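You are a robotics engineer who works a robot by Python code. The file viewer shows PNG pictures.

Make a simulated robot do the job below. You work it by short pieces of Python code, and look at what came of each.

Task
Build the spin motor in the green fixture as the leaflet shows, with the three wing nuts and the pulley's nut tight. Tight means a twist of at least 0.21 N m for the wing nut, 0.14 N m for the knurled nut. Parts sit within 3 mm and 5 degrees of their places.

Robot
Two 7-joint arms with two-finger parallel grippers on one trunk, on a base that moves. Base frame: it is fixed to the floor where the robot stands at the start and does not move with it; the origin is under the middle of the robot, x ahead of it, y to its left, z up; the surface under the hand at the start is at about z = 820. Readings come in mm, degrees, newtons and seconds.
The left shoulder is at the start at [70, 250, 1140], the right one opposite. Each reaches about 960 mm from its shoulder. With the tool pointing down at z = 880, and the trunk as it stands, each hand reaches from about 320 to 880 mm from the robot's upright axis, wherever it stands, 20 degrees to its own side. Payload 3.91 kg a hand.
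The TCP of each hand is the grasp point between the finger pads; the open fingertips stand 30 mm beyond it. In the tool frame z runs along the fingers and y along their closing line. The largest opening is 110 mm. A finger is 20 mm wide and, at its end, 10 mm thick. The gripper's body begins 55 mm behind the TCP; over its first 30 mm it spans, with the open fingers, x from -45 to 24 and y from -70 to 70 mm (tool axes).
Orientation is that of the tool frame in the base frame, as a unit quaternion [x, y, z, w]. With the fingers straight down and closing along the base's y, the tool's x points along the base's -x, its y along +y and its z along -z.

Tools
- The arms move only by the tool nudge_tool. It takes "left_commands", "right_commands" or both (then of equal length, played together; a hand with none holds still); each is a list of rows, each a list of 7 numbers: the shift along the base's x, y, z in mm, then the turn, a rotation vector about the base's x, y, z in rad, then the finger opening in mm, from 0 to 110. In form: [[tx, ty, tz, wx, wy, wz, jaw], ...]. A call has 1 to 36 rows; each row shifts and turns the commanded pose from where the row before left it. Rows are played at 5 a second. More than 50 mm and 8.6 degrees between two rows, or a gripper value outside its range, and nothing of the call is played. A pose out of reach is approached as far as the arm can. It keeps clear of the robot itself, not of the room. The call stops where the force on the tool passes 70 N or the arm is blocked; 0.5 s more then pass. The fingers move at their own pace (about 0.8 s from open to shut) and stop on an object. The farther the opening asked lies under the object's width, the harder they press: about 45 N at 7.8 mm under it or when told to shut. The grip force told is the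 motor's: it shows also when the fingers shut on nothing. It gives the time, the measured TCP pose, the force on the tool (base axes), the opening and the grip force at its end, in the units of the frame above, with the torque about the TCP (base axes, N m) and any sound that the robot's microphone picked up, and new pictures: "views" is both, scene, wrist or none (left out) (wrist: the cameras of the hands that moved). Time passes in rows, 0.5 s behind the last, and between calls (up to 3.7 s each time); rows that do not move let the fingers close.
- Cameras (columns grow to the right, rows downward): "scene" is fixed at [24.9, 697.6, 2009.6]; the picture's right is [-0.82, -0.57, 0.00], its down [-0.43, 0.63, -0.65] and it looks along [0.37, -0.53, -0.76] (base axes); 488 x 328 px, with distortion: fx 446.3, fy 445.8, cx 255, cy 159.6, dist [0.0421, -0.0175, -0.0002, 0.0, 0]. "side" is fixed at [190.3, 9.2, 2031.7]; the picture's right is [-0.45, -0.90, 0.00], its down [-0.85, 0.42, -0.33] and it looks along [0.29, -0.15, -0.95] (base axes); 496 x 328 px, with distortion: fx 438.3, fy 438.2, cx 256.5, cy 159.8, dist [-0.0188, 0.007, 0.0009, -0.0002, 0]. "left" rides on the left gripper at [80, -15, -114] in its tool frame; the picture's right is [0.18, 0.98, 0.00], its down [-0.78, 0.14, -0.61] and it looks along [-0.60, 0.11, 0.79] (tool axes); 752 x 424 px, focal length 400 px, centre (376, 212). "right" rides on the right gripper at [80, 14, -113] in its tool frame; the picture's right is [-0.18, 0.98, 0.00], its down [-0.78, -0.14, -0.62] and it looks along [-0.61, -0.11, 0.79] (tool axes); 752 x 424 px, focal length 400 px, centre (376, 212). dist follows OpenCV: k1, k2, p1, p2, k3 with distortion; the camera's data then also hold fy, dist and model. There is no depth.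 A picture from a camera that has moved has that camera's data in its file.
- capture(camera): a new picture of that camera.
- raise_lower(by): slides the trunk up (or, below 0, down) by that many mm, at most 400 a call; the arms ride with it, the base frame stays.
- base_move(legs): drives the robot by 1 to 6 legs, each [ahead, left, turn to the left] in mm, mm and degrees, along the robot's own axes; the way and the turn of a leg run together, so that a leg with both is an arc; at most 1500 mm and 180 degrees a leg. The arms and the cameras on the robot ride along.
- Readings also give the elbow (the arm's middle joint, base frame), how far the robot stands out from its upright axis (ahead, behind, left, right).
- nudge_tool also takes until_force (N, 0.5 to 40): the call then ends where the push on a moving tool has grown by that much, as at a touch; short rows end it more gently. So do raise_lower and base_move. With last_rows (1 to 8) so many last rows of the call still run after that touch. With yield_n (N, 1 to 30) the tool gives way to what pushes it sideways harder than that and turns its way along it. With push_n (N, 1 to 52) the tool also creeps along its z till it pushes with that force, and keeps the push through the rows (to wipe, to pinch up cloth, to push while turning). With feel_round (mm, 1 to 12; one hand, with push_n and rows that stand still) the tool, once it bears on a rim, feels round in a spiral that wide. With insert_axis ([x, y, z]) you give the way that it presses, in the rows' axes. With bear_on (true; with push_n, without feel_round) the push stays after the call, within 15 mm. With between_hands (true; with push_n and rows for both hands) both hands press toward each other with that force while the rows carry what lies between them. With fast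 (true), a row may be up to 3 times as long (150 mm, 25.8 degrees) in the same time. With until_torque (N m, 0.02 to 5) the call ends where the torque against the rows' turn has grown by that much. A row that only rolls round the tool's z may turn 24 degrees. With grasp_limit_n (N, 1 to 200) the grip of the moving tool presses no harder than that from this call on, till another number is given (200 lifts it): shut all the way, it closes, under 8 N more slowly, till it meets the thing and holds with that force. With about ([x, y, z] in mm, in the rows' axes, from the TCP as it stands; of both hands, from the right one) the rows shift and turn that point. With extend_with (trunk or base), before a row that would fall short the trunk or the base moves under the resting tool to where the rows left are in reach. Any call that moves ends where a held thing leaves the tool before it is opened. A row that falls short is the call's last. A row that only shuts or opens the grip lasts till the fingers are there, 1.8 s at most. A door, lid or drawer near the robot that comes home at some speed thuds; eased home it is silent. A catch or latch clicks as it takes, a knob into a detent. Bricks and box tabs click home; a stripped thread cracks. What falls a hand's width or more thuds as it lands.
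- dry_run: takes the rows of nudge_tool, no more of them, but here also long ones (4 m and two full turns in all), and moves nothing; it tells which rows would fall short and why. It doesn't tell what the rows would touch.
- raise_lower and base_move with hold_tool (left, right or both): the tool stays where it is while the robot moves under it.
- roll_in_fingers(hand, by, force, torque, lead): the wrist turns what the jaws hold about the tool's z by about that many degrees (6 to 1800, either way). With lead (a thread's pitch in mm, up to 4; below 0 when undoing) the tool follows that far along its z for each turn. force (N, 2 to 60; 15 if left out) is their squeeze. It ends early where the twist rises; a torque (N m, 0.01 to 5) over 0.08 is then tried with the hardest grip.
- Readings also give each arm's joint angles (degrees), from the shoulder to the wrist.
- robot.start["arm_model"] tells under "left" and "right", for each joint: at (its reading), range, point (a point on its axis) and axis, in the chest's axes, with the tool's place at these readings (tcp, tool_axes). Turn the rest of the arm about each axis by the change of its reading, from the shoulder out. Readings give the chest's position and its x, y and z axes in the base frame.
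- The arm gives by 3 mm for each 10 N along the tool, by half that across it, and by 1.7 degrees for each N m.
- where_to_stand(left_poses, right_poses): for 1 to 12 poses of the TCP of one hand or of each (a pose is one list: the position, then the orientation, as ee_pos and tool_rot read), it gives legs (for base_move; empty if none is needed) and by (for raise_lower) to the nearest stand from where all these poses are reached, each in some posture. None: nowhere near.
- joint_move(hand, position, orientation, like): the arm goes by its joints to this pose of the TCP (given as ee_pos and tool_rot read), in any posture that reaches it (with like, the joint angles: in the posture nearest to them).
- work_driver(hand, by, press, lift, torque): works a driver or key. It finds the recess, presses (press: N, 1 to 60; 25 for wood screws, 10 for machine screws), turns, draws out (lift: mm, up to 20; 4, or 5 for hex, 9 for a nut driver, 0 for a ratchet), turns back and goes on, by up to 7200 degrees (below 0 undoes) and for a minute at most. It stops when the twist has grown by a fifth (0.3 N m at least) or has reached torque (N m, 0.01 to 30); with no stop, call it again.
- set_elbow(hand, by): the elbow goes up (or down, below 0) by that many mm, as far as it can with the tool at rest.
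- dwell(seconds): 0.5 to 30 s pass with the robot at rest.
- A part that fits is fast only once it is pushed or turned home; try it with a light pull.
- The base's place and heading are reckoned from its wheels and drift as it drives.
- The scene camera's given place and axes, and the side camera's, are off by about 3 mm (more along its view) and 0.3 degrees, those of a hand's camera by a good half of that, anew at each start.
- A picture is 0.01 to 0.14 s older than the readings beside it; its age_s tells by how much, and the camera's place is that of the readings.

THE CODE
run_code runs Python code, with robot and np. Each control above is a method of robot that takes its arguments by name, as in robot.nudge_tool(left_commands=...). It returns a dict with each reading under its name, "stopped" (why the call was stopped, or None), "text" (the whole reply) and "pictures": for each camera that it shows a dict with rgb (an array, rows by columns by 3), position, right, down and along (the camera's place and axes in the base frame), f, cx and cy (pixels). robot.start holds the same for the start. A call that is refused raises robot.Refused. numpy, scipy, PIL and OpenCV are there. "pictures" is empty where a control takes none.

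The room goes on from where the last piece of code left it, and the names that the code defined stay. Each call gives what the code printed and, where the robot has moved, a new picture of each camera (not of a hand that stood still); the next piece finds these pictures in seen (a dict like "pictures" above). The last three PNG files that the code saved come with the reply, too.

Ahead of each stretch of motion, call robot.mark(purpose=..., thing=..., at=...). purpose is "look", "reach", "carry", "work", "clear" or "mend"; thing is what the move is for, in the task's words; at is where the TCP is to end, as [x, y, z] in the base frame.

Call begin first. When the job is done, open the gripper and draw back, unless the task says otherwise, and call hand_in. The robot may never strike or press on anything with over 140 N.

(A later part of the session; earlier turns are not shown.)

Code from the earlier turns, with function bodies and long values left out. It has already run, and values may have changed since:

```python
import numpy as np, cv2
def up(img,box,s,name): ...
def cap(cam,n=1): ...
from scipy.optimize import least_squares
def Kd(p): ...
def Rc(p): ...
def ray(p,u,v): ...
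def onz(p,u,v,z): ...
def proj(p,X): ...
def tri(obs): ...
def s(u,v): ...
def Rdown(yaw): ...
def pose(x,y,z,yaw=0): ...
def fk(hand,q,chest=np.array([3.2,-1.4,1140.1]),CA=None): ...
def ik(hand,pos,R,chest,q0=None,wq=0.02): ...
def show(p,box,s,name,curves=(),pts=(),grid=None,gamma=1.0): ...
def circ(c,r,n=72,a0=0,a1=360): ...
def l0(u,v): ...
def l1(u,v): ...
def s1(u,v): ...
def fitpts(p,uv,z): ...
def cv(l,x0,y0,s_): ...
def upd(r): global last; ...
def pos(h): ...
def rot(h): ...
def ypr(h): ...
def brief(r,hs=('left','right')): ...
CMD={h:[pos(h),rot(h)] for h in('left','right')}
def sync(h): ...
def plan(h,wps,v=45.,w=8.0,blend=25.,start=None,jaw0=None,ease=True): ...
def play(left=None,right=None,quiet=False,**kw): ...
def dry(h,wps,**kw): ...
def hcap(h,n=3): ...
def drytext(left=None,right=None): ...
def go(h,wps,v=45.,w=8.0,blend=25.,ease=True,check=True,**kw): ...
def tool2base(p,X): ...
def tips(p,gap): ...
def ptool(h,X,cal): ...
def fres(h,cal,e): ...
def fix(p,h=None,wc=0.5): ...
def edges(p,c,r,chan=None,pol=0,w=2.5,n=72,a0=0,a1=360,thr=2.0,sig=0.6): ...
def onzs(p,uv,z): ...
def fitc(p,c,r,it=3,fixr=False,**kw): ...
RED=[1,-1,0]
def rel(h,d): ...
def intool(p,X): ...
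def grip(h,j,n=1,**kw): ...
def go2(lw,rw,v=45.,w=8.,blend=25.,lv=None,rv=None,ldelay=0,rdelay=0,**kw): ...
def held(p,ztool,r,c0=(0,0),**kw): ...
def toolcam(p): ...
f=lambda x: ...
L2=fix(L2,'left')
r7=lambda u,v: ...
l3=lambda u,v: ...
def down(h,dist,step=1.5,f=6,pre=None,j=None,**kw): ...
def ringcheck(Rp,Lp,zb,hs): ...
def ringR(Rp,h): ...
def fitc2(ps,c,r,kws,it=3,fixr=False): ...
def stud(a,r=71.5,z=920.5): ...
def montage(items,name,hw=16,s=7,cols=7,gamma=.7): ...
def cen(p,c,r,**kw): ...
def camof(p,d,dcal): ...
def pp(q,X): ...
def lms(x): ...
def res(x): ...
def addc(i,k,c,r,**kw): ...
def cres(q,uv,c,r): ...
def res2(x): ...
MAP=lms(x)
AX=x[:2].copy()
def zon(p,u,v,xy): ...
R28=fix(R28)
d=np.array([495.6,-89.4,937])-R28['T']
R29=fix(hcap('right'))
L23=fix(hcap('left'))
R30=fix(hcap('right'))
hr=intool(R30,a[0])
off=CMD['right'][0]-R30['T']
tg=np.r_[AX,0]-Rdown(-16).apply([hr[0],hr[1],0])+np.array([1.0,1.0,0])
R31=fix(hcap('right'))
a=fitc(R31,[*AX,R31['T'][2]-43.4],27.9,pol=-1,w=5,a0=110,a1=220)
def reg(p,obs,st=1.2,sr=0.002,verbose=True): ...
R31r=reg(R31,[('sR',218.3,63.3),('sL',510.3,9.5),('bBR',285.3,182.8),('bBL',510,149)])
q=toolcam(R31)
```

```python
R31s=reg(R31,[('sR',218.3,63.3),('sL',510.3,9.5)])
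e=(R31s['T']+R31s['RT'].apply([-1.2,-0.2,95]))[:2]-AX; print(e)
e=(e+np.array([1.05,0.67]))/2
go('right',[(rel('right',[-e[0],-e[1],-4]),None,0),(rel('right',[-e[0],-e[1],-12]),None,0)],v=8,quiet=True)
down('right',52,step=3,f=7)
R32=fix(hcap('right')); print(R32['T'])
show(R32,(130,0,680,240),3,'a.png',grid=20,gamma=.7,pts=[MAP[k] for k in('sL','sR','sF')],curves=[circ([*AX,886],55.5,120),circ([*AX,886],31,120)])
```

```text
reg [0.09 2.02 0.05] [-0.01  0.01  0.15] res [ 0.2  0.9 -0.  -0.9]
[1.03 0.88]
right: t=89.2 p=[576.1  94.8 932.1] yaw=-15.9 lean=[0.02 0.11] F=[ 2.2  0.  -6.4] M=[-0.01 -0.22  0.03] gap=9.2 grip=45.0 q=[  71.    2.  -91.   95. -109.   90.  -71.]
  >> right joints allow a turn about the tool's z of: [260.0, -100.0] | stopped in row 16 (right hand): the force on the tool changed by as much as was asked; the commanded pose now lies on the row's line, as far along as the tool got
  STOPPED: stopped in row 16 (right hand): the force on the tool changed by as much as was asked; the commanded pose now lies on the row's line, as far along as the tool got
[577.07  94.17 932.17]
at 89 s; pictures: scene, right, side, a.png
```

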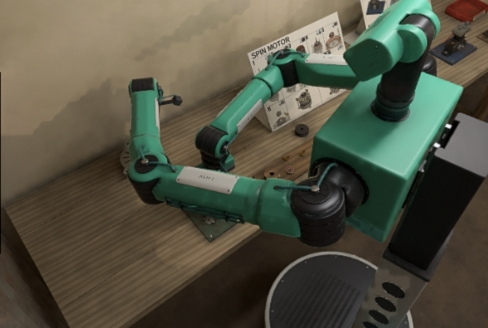

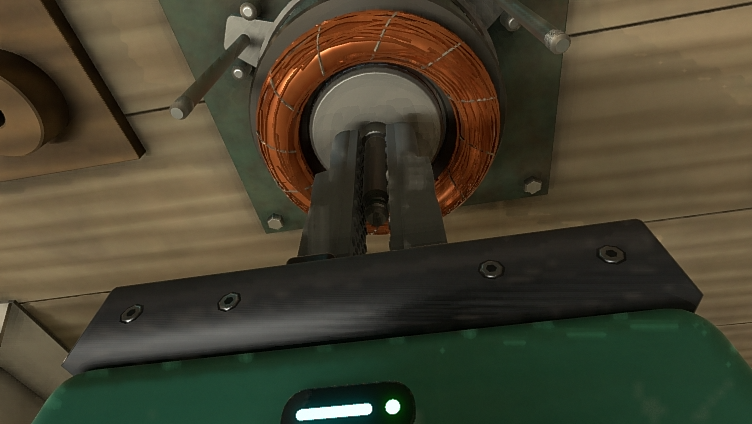

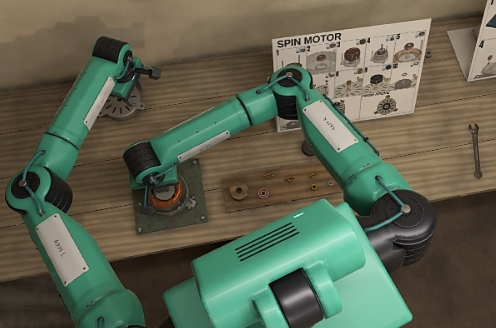

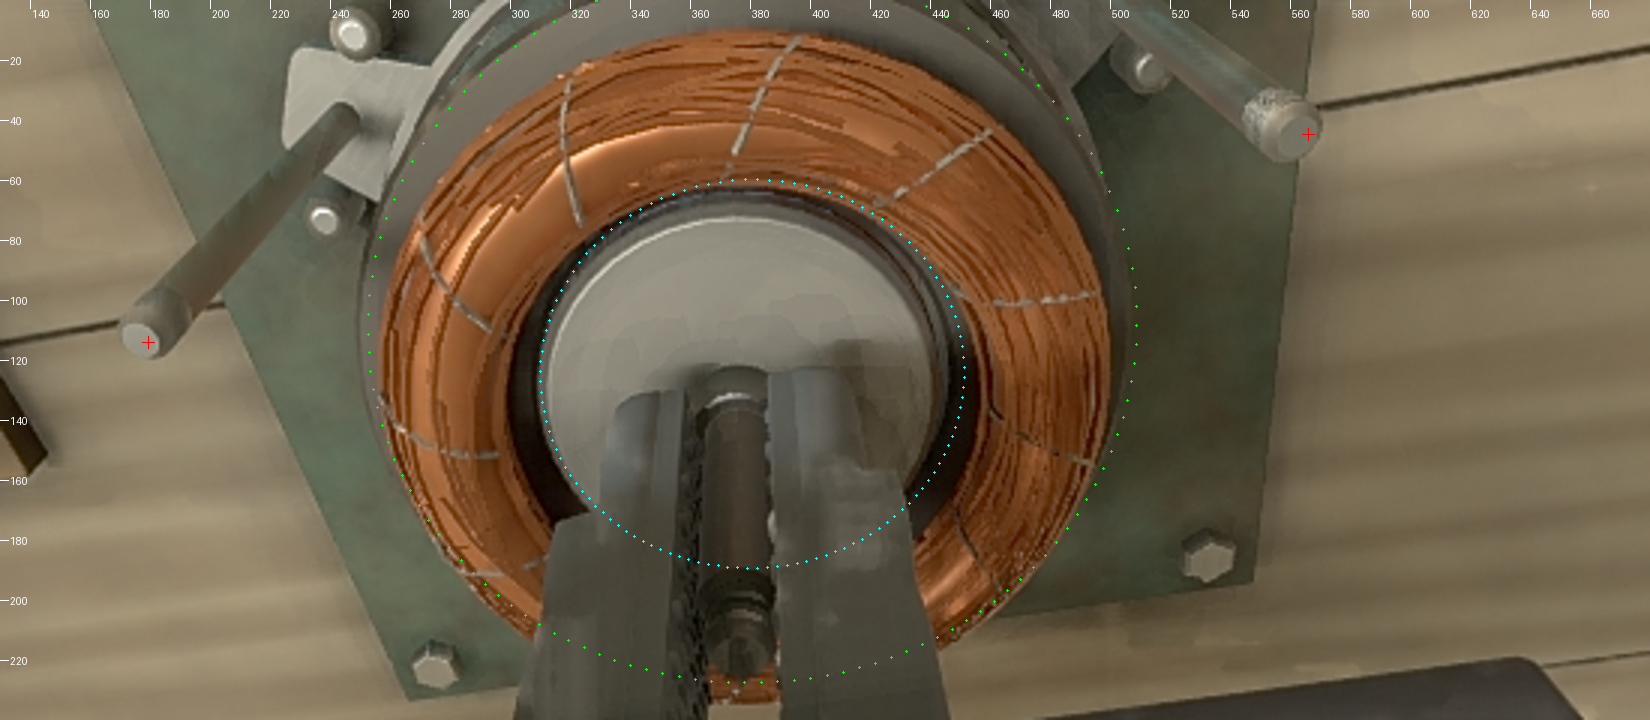

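```python
robot.mark(purpose='work',thing='press the rotor home',at=[577,95,931])
r=play(right=[[0.2,-0.2,-3,0,0,0,0]]*3+[[0]*6+[0]]*2)
R33=fix(hcap('right')); print(R33['T'])
show(R33,(130,0,680,240),3,'a.png',grid=20,gamma=.7,pts=[MAP[k] for k in('sL','sR','sF')],curves=[circ([*AX,886],55.5,120),circ([*AX,886],31,120)])
```

```text
right: t=90.2 p=[576.5  95.1 932. ] yaw=-15.6 lean=[-0.24 -0.08] F=[ 0.1 -1.4 12.3] M=[-0.18  0.03  0.  ] gap=9.2 grip=45.4 q=[  71.    2.  -91.   94. -109.   90.  -72.]
  >> left_mean force: [-0.09, -0.37, 0.21] | right_mean force: [0.35, -2.02, 12.51] | right joints allow a turn about the tool's z of: [260.0, -100.0]
[576.68  94.8  932.64]
at 90 s; pictures: scene, side, a.png
```

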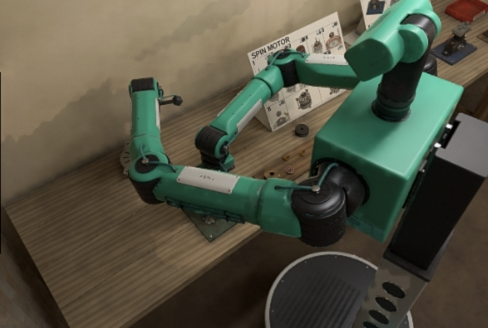

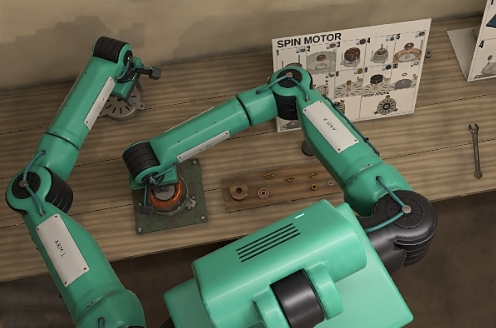

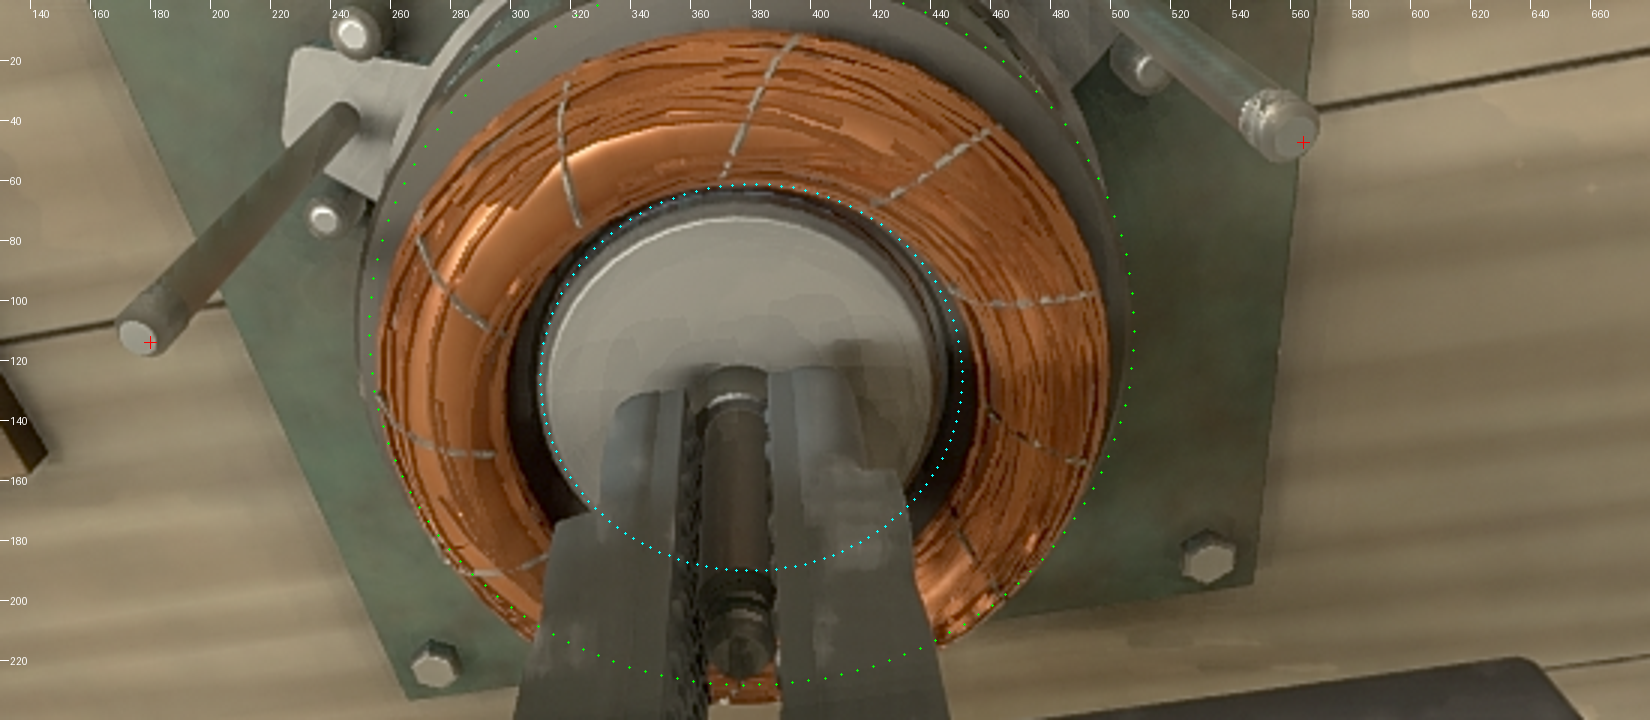

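```python
robot.mark(purpose='clear',thing='rotor',at=[577,95,1000])
play(right=[[0,0,4,0,0,0,0],[0,0,3,0,0,0,14],[0,0,3,0,0,0,26]],quiet=True); sync('right')
go('right',[(rel('right',[0,0,65]),None,34)],v=30,quiet=True)
R34=fix(hcap('right'))
robot.mark(purpose='reach',thing='second bearing',at=[460.8,-148,863])
go('right',[((540,0,1000),None,40),((470,-135,945),Rdown(3),41),((461.3,-147.5,900),Rdown(5),41),((461.3,-147.5,863.5),None,41)],v=36,blend=15)
R35=fix(hcap('right')); print(R35['T'])
RR=12.23
for zt in (23.5,24.5,25.5): print(held(R35,zt,RR,chan=RED,pol=-1,w=7))
show(R34,(180,0,600,240),4,'a.png',grid=20,gamma=.7)
```

```text
right: t=96.8 p=[ 461.9 -149.1  861. ] yaw=4.9 lean=[0.1  0.35] F=[ 0.1  0.  -0.9] M=[-0.01 -0.02 -0.02] gap=40.9 grip=0.1 q=[  63.   38. -102.  130. -125.   83.  -88.]
  >> right joints allow a turn about the tool's z of: [290.0, -110.0]
[ 462.33 -149.27  861.76]
(array([ 0.93,  1.13, 23.5 ]), 12.26, 0.08, 72)
(array([ 0.37,  1.04, 24.5 ]), 12.35, 0.09, 72)
(array([-0.2 ,  0.95, 25.5 ]), 12.44, 0.09, 72)
at 97 s; pictures: scene, right, side, a.png
```

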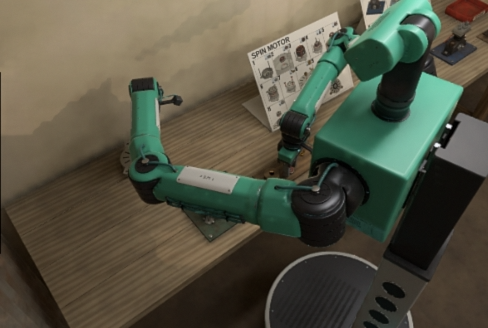

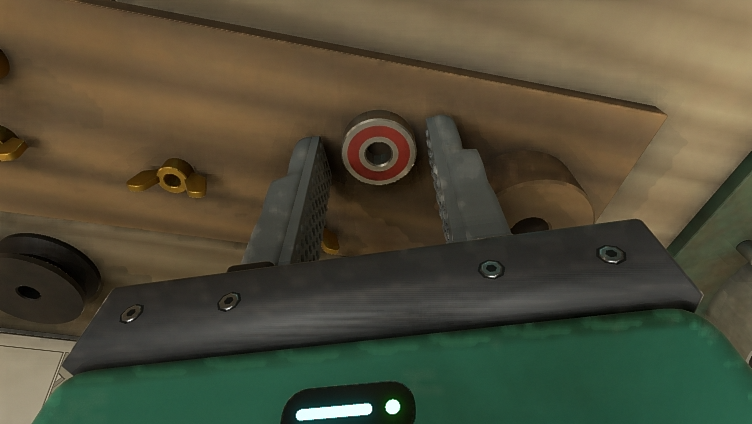

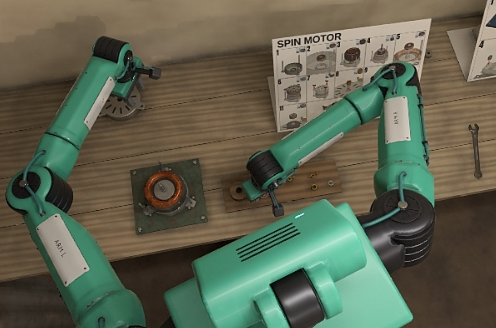

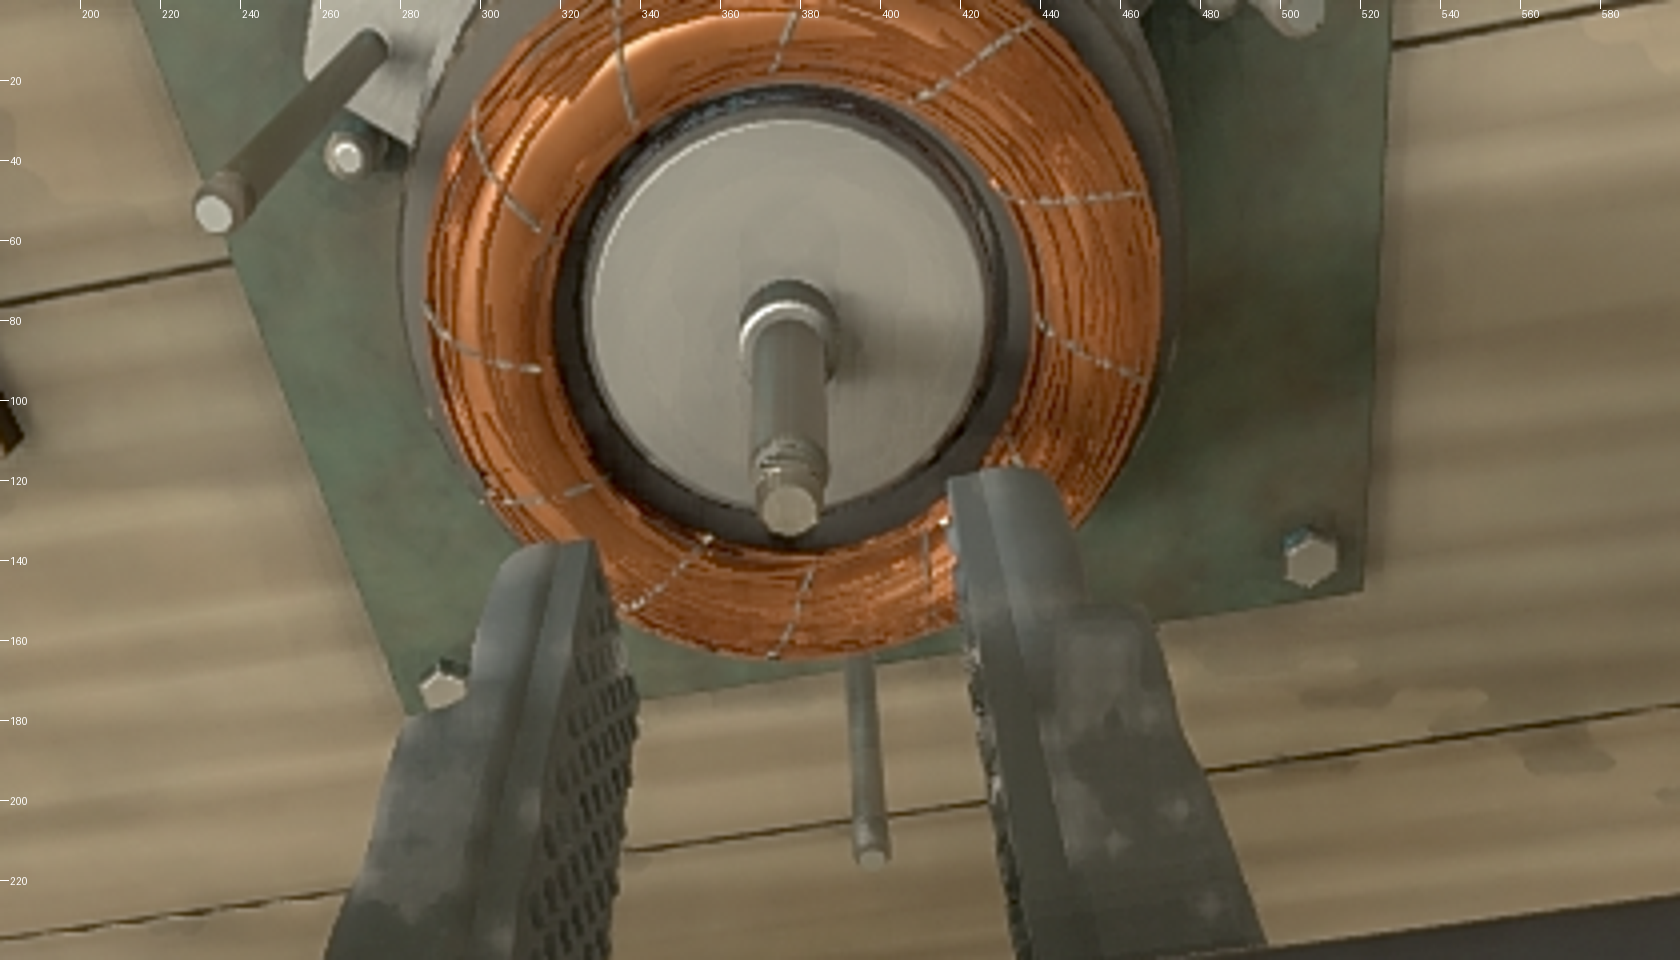

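```python
R34r=reg(R34,[('sR',180+213/4,214/4),('sF',180+872/4,859/4),('bBR',180+443/4,688/4),('bBL',180+1310/4,562/4)])
a=fitc(R34r,[*AX,888.5],27.9,pol=-1,w=3); print(a, zon(R34r,377.3,127.2,a[0][:2]))
go('right',[(rel('right',[-1.2,1.0,1.0]),None,37)],quiet=True); grip('right',0)
R36=fix(hcap('right'))
for zt in (23.5,24.5): print(held(R36,zt,RR,chan=RED,pol=-1,w=7))
off=CMD['right'][0]-R36['T']; print(off)
robot.mark(purpose='carry',thing='second bearing',at=[578.4,95.8,930])
go('right',[(rel('right',[0,0,40]),None,0),((490,-100,960),Rdown(0),0),((550,20,1010),Rdown(-12),0),((AX[0]+.3,AX[1]+.5,1010),Rdown(-16),0),((AX[0]+.3,AX[1]+.5,997),None,0)],v=36,blend=15)
R37=fix(hcap('right')); print(R37['T'])
for zt in (23.5,24.5): print(held(R37,zt,RR,chan=RED,pol=-1,w=7))
show(R37,(200,0,560,230),4.5,'a.png',grid=20,gamma=.7)
```

```text
reg [ 0.29  1.23 -0.76] [-0.16 -0.07 -0.03] res [ 0.2 -0.7  1.  -0.4 -0.3  2.2 -1.8  0.2]
(array([579.18,  94.52, 888.5 ]), 28.05, 0.31, 69) [579.35  94.88 945.19]
right: t=98.5 p=[ 461.3 -146.8  863.6] yaw=5.0 lean=[0.1  0.23] F=[0.3 0.1 0. ] M=[0.01 0.02 0.02] gap=28.3 grip=44.6 q=[  64.   38. -102.  130. -125.   83.  -88.]
  >> left_mean force: [-0.06, 0.06, -0.24] | right_mean force: [-0.1, -0.07, 0.2] | right joints allow a turn about the tool's z of: [290.0, -110.0]
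(array([ 0.59,  0.26, 23.5 ]), 12.16, 0.08, 72)
(array([ 0.03,  0.16, 24.5 ]), 12.25, 0.08, 72)
[-0.83  0.77  0.96]
right: t=101.9 p=[580.3  93.8 995.3] yaw=-15.9 lean=[0.15 0.21] F=[-0.8  0.   0.2] M=[ 0.03  0.01 -0.01] gap=28.3 grip=44.6 q=[  76.    2.  -87.   97. -104.   94.  -70.]
  >> right joints allow a turn about the tool's z of: [250.0, -100.0]
[579.99  93.62 995.53]
(array([ 0.64,  0.25, 23.5 ]), 12.11, 0.09, 72)
(array([ 0.06,  0.15, 24.5 ]), 12.2, 0.09, 72)
at 102 s; pictures: scene, right, side, a.png
```

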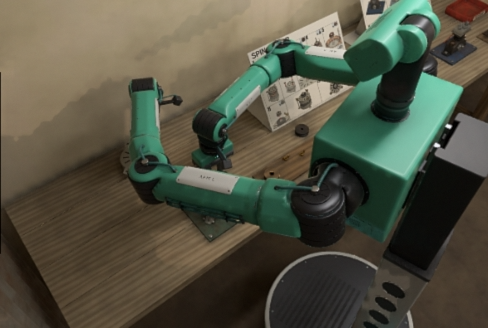

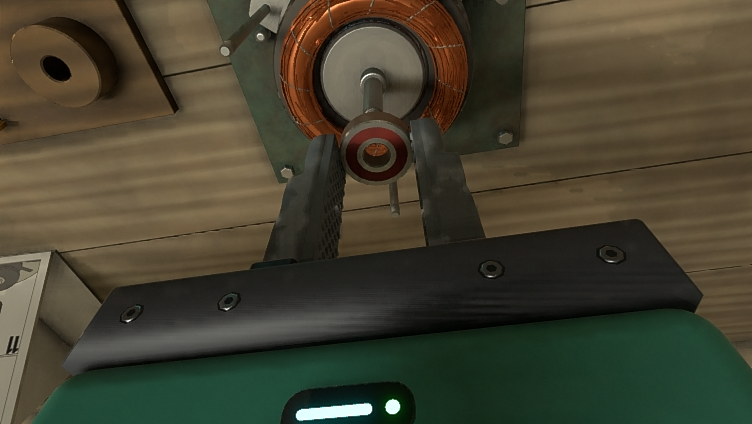

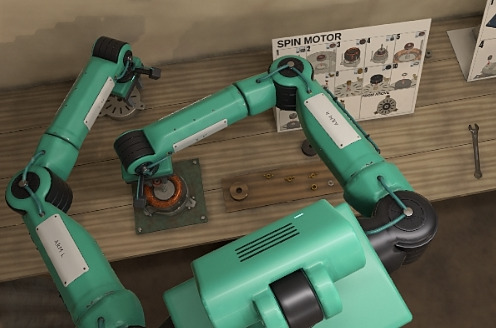

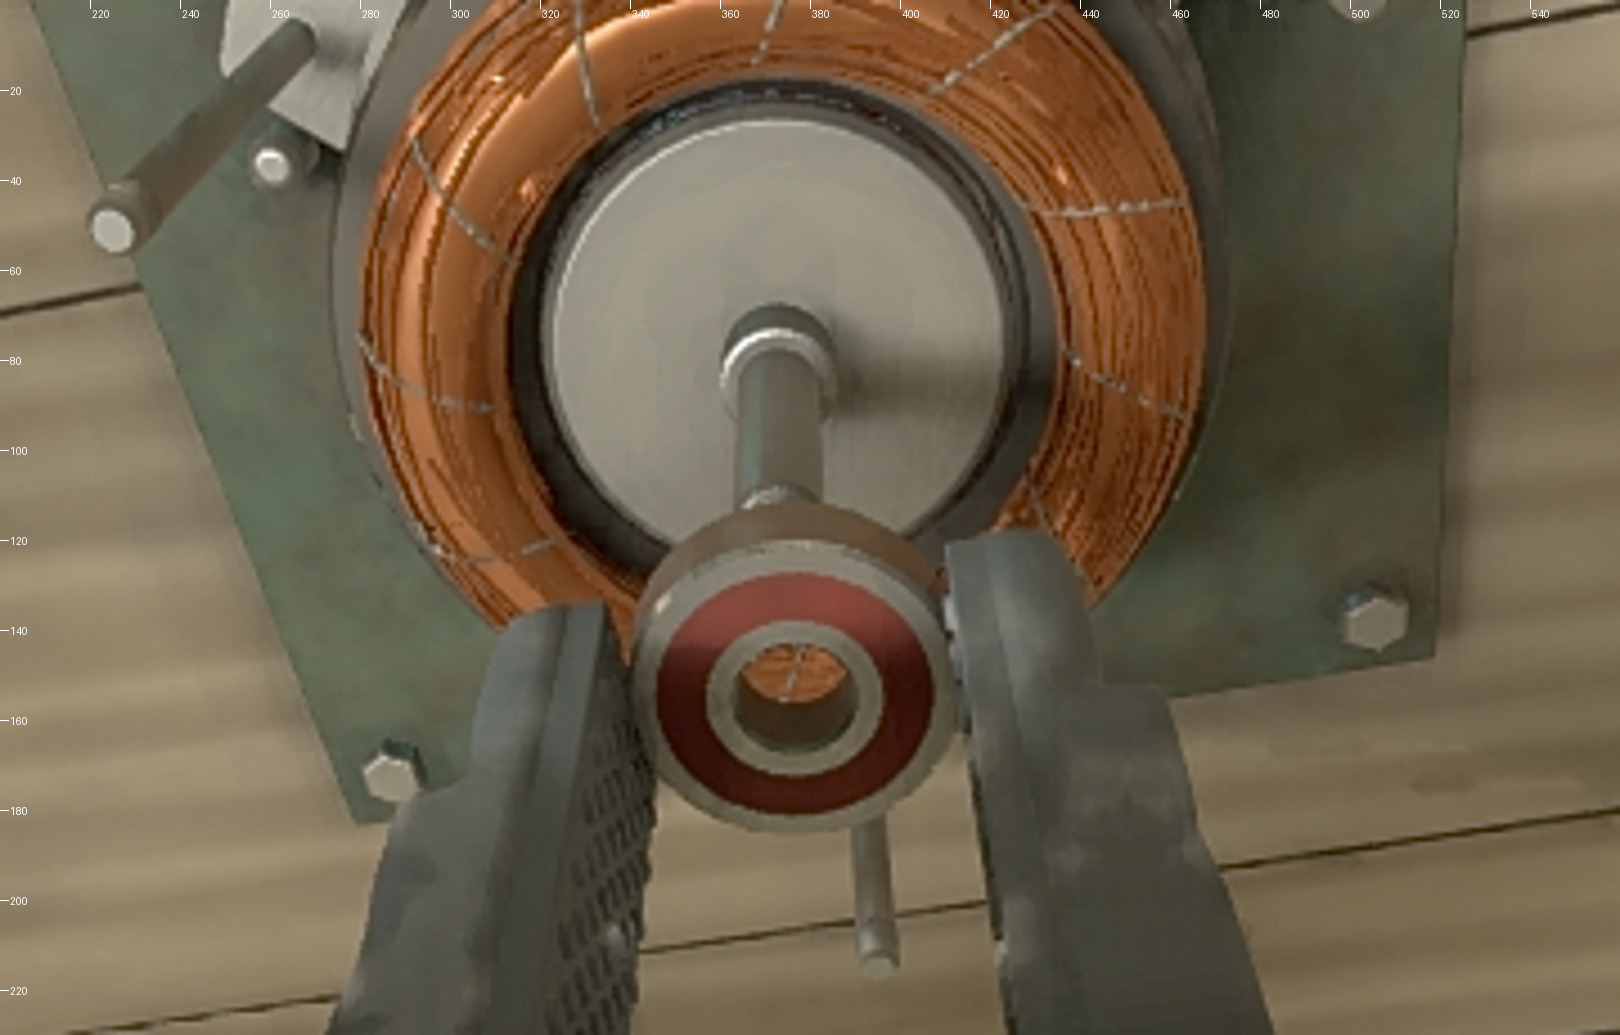

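```python
R37r=reg(R37,[('sR',200+113/4.5,232/4.5),('sF',200+878/4.5,967/4.5),('bBR',200+391/4.5,777/4.5),('bBL',200+1375/4.5,622/4.5)])
a=fitc(R37r,[*AX,888.5],27.9,pol=-1,w=5,a0=60,a1=280); print(a)
e=(R37r['T']+R37r['RT'].apply([0,0.15,33]))[:2]-(a[0][:2]+[0.15,0.3]); print(e)
go('right',[(rel('right',[-e[0],-e[1],-5]),None,0),(rel('right',[-e[0],-e[1],-12]),None,0)],v=8,quiet=True)
down('right',57,step=3,f=6)
R38=fix(hcap('right')); print(R38['T'])
show(R38,(200,0,560,260),4.5,'a.png',grid=20,gamma=.7)
```

```text
reg [ 0.1   2.29 -0.3 ] [-0.12 -0.03 -0.02] res [-0.1 -0.4  1.5 -0.4 -0.7  1.1 -1.5  0.6]
(array([578.93,  94.72, 888.5 ]), 27.93, 0.27, 70)
[1.18 1.12]
right: t=107.4 p=[578.1  93.8 933.8] yaw=-15.9 lean=[0.15 0.21] F=[-0.6  0.3 -0.7] M=[-0.01  0.03  0.02] gap=28.3 grip=45.2 q=[  72.    2.  -91.   95. -108.   89.  -71.]
  >> right joints allow a turn about the tool's z of: [260.0, -100.0] | stopped in row 19 (right hand): the force on the tool changed by as much as was asked; the commanded pose now lies on the row's line, as far along as the tool got
  STOPPED: stopped in row 19 (right hand): the force on the tool changed by as much as was asked; the commanded pose now lies on the row's line, as far along as the tool got
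[577.78  93.82 934.26]
at 107 s; pictures: scene, right, side, a.png
```

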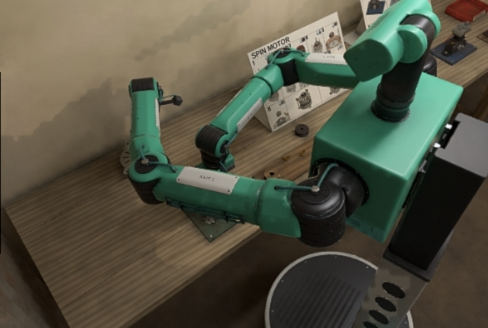

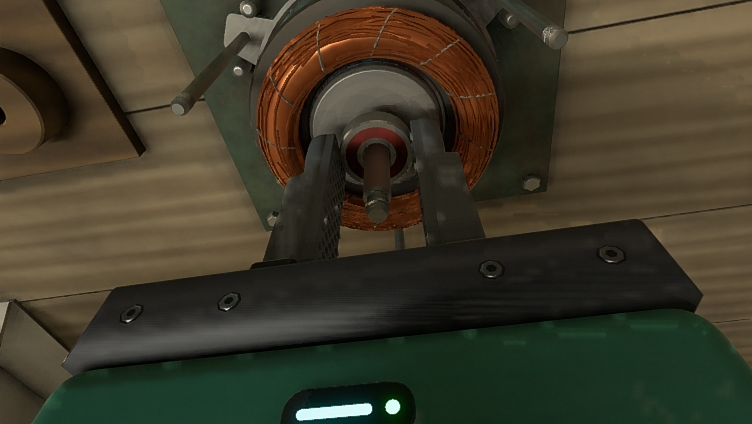

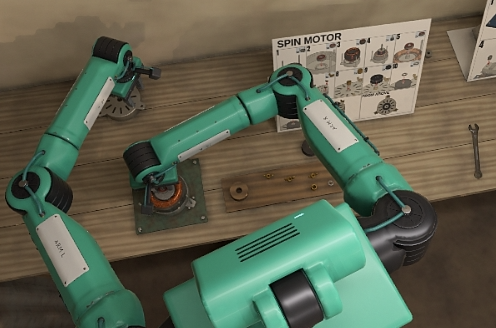

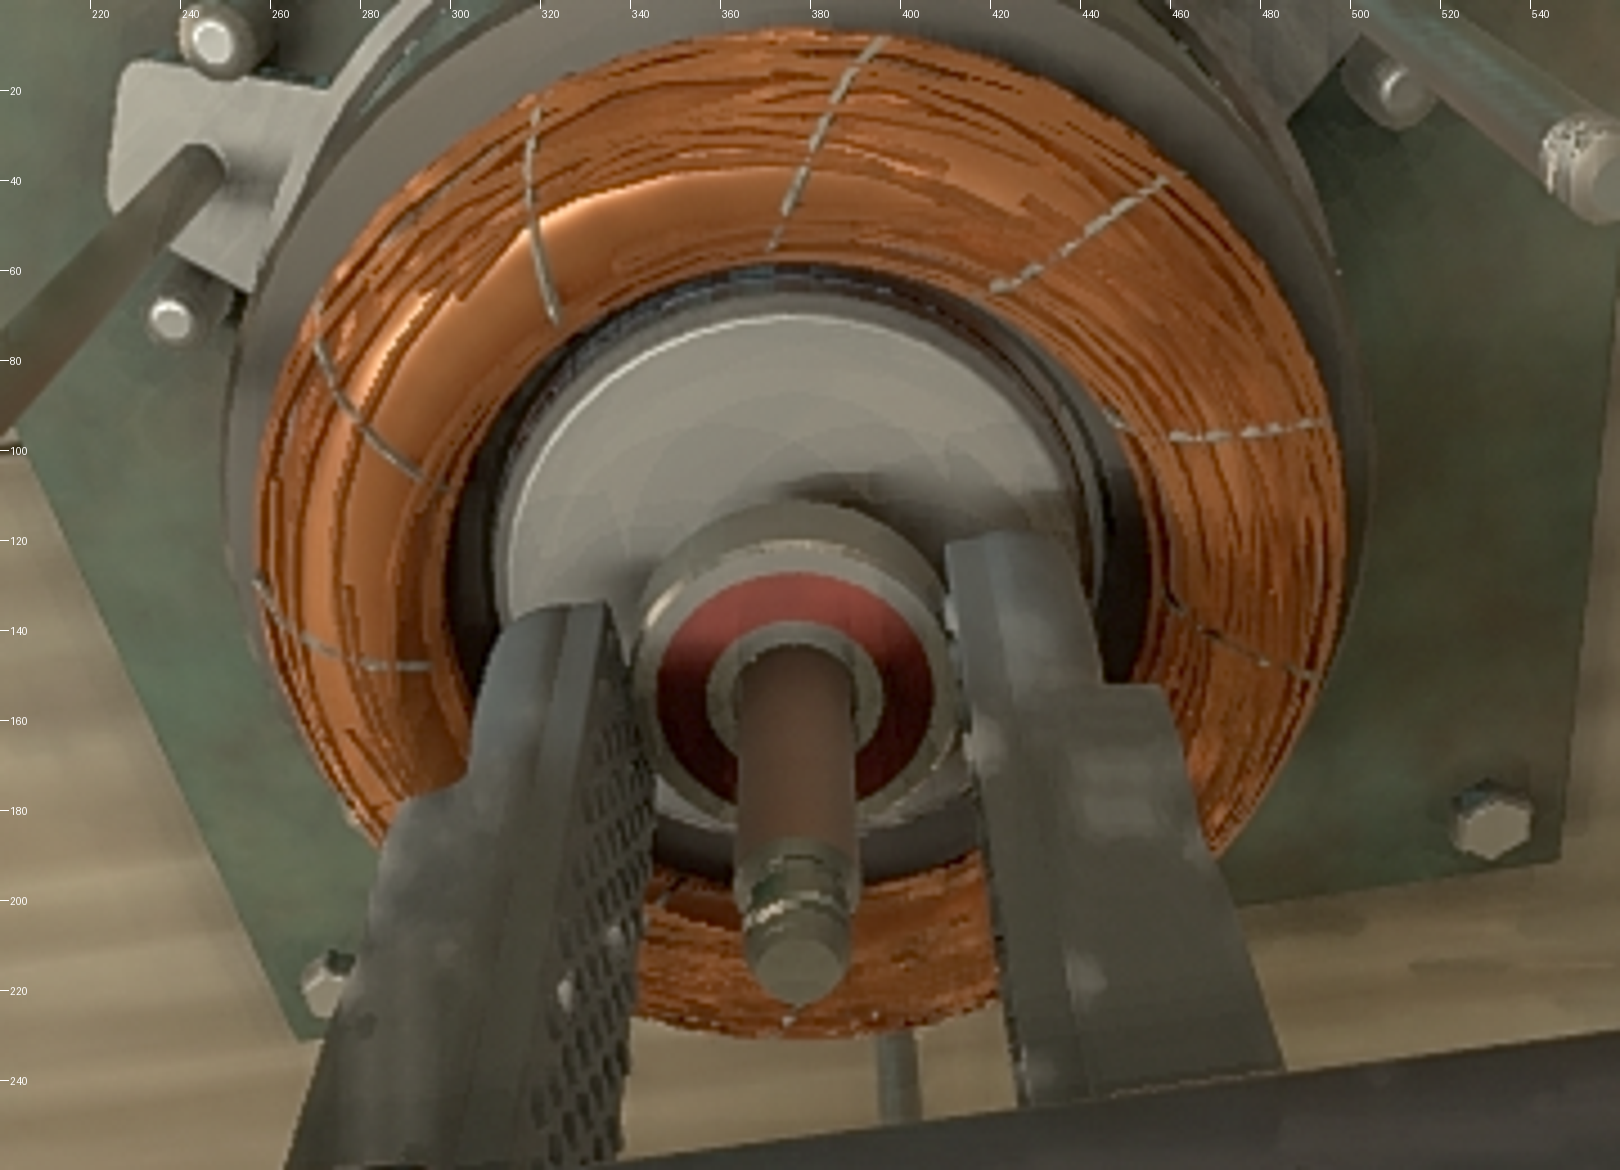

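```python
q=toolcam(R29)
for r_ in (6.5,7,7.5):
    print(r_,[proj(q,[1.06-r_,0.02,-(43.4-h)])[0].round(1) for h in (0,8,10,12,14)],proj(q,[[1.06,r_,-35],[1.06,-r_,-35]]).ravel())
r=play(right=[[0,0,-3,0,0,0,0]]*3+[[0]*6+[0]]*2)
R39=fix(hcap('right')); print(R39['T'])
for p in (R38,R39):
    q=toolcam(p); print(fitc(q,[0,0,-45.5],27.9,pol=-1,w=5,a0=115,a1=235))
```

```text
6.5 [array([374.1, 122.3]), array([374. , 130.8]), array([374., 133.]), array([373.9, 135.3]), array([373.9, 137.6])] [392.02 142.67 361.58 147.56]
7 [array([373.9, 121.2]), array([373.8, 129.7]), array([373.7, 131.9]), array([373.7, 134.2]), array([373.7, 136.5])] [393.2  142.48 360.42 147.75]
7.5 [array([373.7, 120.1]), array([373.6, 128.6]), array([373.5, 130.8]), array([373.5, 133.1]), array([373.5, 135.4])] [394.38 142.29 359.26 147.93]
right: t=108.4 p=[578.1  94.1 933.5] yaw=-15.9 lean=[0.15 0.21] F=[-1.3 -0.9 20.9] M=[-0.11  0.07  0.01] gap=28.3 grip=45.0 q=[  72.    2.  -92.   94. -108.   89.  -71.]
  >> left_mean force: [0.15, 0.02, 0.15] | right_mean force: [-0.94, -0.86, 20.29] | right joints allow a turn about the tool's z of: [260.0, -100.0]
[577.78  94.12 934.  ]
(array([  1.06,  -0.23, -45.5 ]), 27.98, 0.06, 72)
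(array([  1.12,  -0.33, -45.5 ]), 28.01, 0.07, 72)
at 108 s; pictures: scene, side
```

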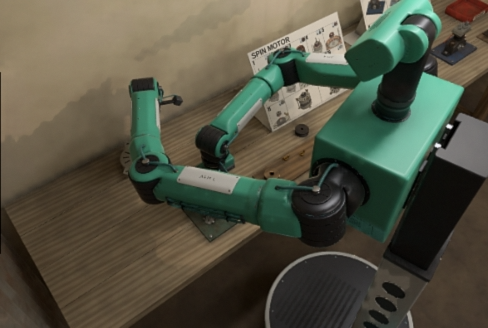

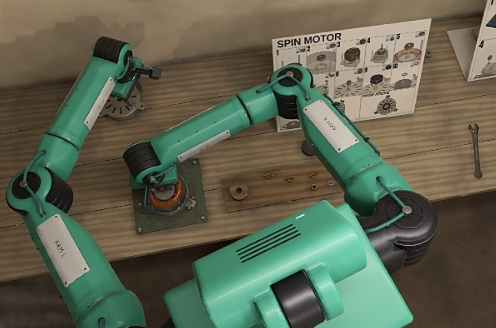

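```python
robot.mark(purpose='clear',thing='second bearing',at=[497,-95,1025])
play(right=[[0,0,4,0,0,0,0],[0,0,4.5,0,0,0,28],[0,0,1,0,0,0,36]],quiet=True); sync('right')
go('right',[(rel('right',[0,0,62]),None,38)],v=30,quiet=True)
R40=fix(hcap('right'))
go('right',[((550,30,1020),None,40),((497,-95,1025),None,44)],v=36)
R41=fix(hcap('right'))
R40r=R40
show(R40,(200,0,560,230),4.5,'a.png',grid=20,gamma=.7)
L23=fix(L23)
for z in (851,853,855):
    print(z,[onz(L23,220+u/5,40+v/5,z).round(1) for u,v in [(780,265),(684,788),(1073,1044)]])
    P_=[intool(L23,onz(L23,220+u/5,40+v/5,z))[:2].round(1) for u,v in [(637,378),(703,195),(745,172),(825,181),(874,235),(876,415),(780,265),(742,265),(819,265),(684,788),(618,788),(751,788)]]; print(np.array(P_).tolist())
print(fitpts(L23,cv([(280,480),(380,340),(520,280),(660,252),(900,295),(1000,365),(1080,480)],220,40,5),820))
for z in (851,853,855): print(fitpts(L23,cv([(480,395),(560,365),(635,356),(880,395),(980,460),(1060,540),(1100,590)],220,40,5),z))
print(tri([(L23,376,93),(L2,380+352/8,100+315/8)]),tri([(L23,356.8,197.6),(L2,380+552/8,100+615/8)]))
```

```text
right: t=112.9 p=[ 497.1  -96.9 1026.2] yaw=-16.1 lean=[0.18 0.44] F=[-0.1  0.8  0.3] M=[-0.01  0.03 -0.02] gap=43.2 grip=0.1 q=[  76.   29.  -84.  131. -100.   96.  -63.]
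  >> right joints allow a turn about the tool's z of: [240.0, -110.0]
851 [array([860.2,  58. , 851. ]), array([912.2, 108. , 851. ]), array([894.7, 178. , 851. ])]
[[-17.5, -15.1], [4.5, -10.9], [7.8, -6.9], [8.3, 1.7], [3.5, 8.1], [-17.2, 12.6], [-1.6, -1.4], [-2.4, -5.5], [-0.9, 2.8], [-73.7, -1.3], [-75.2, -9.9], [-72.2, 7.3]]
853 [array([859.8,  57.4, 853. ]), array([911.3, 106.8, 853. ]), array([893.9, 176.2, 853. ])]
[[-16.6, -15.1], [5.2, -10.9], [8.4, -6.9], [9.0, 1.5], [4.2, 7.8], [-16.3, 12.3], [-0.9, -1.5], [-1.6, -5.6], [-0.1, 2.6], [-72.3, -1.5], [-73.8, -10.0], [-70.7, 7.1]]
855 [array([859.3,  56.7, 855. ]), array([910.3, 105.7, 855. ]), array([893.1, 174.4, 855. ])]
[[-15.7, -15.1], [6.0, -11.0], [9.1, -7.0], [9.7, 1.4], [4.9, 7.6], [-15.4, 12.1], [-0.1, -1.7], [-0.8, -5.7], [0.6, 2.5], [-70.8, -1.6], [-72.3, -10.0], [-69.3, 6.9]]
(array([913.26, 108.43, 820.  ]), np.float64(61.856372946905594), np.float64(0.6307518450831793))
(array([910.16, 105.85, 851.  ]), np.float64(57.49966812656897), np.float64(0.3785480632024168))
(array([909.22, 104.75, 853.  ]), np.float64(56.95775878457813), np.float64(0.3749804124921085))
(array([908.29, 103.66, 855.  ]), np.float64(56.41584944258902), np.float64(0.3714127617817494))
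(array([860.47,  58.12, 849.2 ]), [0.46, 0.46]) (array([911.68, 107.67, 850.65]), [0.7, 0.7])
at 113 s; pictures: scene, right, side, a.png
```

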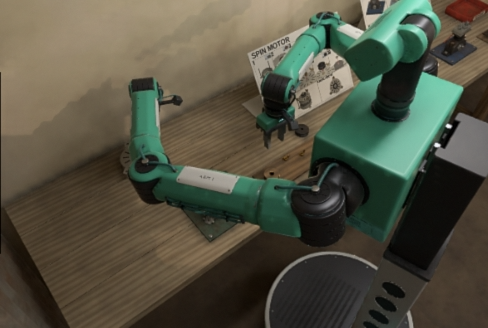

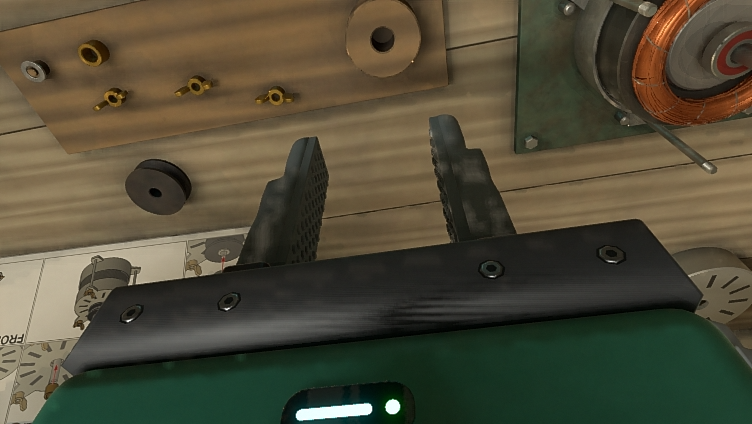

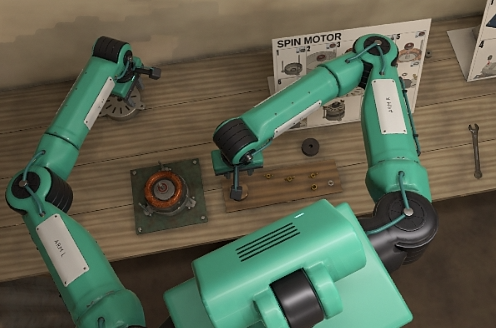

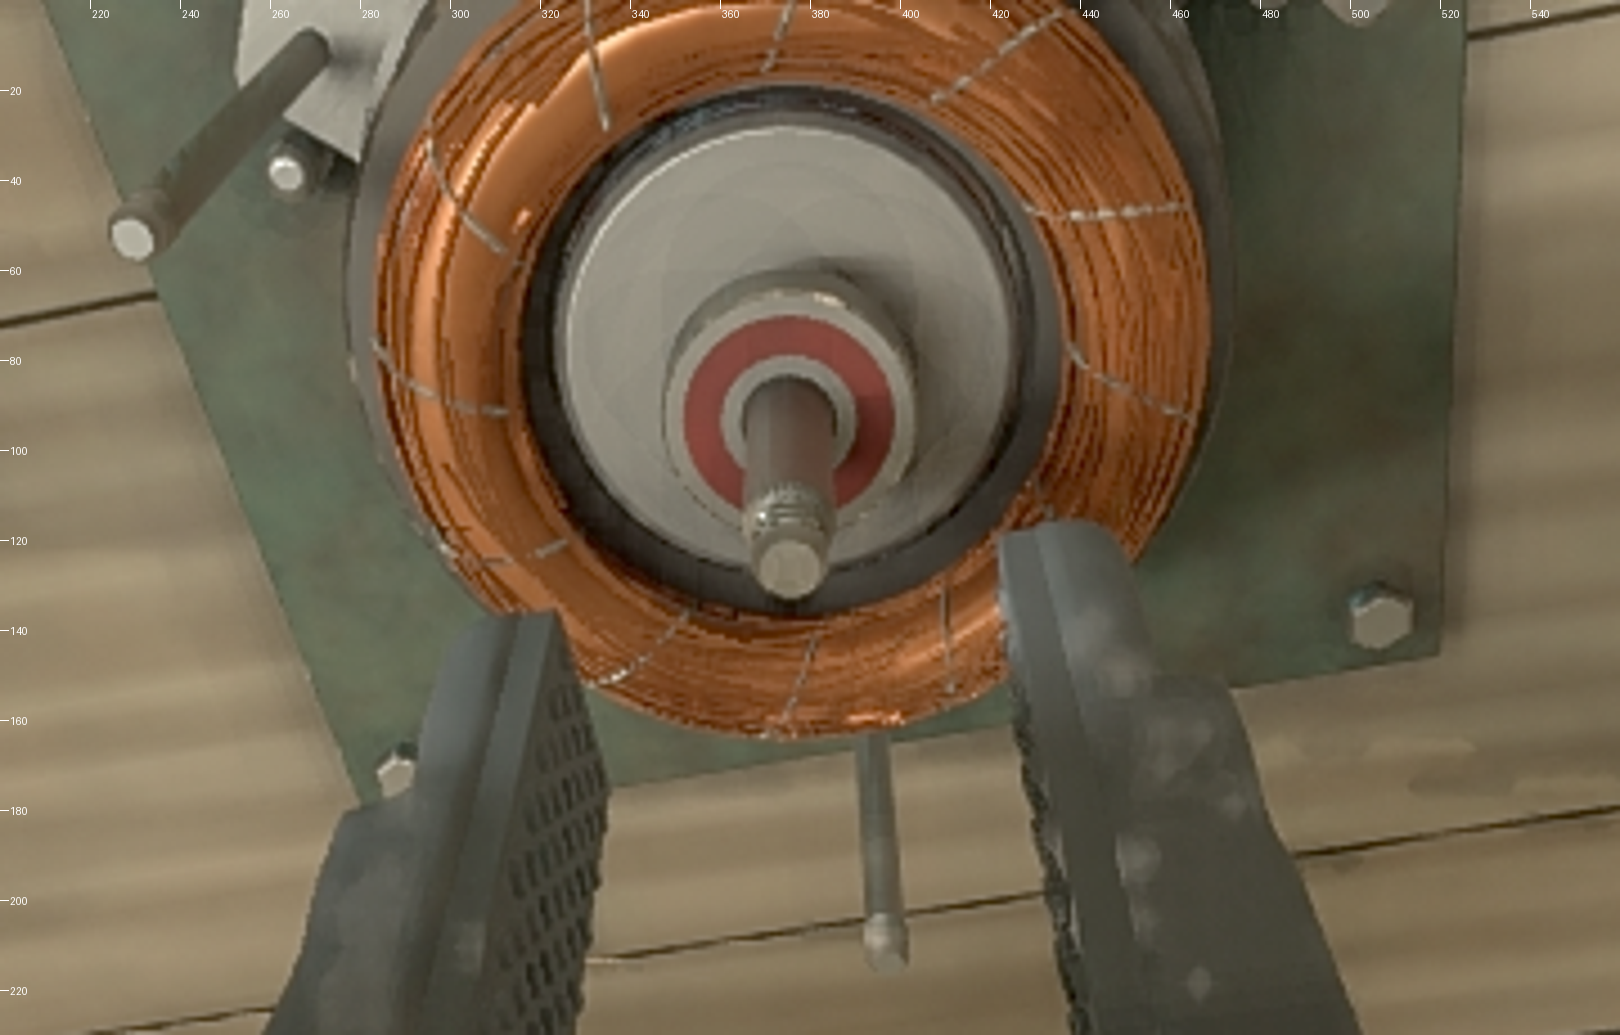

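```python
d=L23['RT'].apply([-5.6,-1.4,0]); d[2]=860.5-L23['T'][2]; print(d)
robot.mark(purpose='reach',thing='cover',at=list(L23['T']+d))
go('left',[(rel('left',[d[0],d[1],-30]),None,48),(rel('left',[d[0],d[1],d[2]+28]),None,48)],v=22,blend=8,quiet=True)
down('left',28,step=4,f=6)
L24=fix(hcap('left')); print(L24['T'])
show(L24,(180,20,580,270),4,'a.png',grid=10,gamma=.7)
```

```text
[  5.01   2.87 -87.68]
left: t=116.1 p=[862.9  60.7 860.9] yaw=43.7 lean=[0.06 0.15] F=[-0.9  0.3 -0.3] M=[ 0.   -0.02  0.02] gap=48.5 grip=0.1 q=[  72.   12.  -89.   51. -102.   77.  -96.]
  >> left joints allow a turn about the tool's z of: [70.0, -270.0]
[863.11  60.6  860.46]
at 116 s; pictures: scene, left, side, a.png
```

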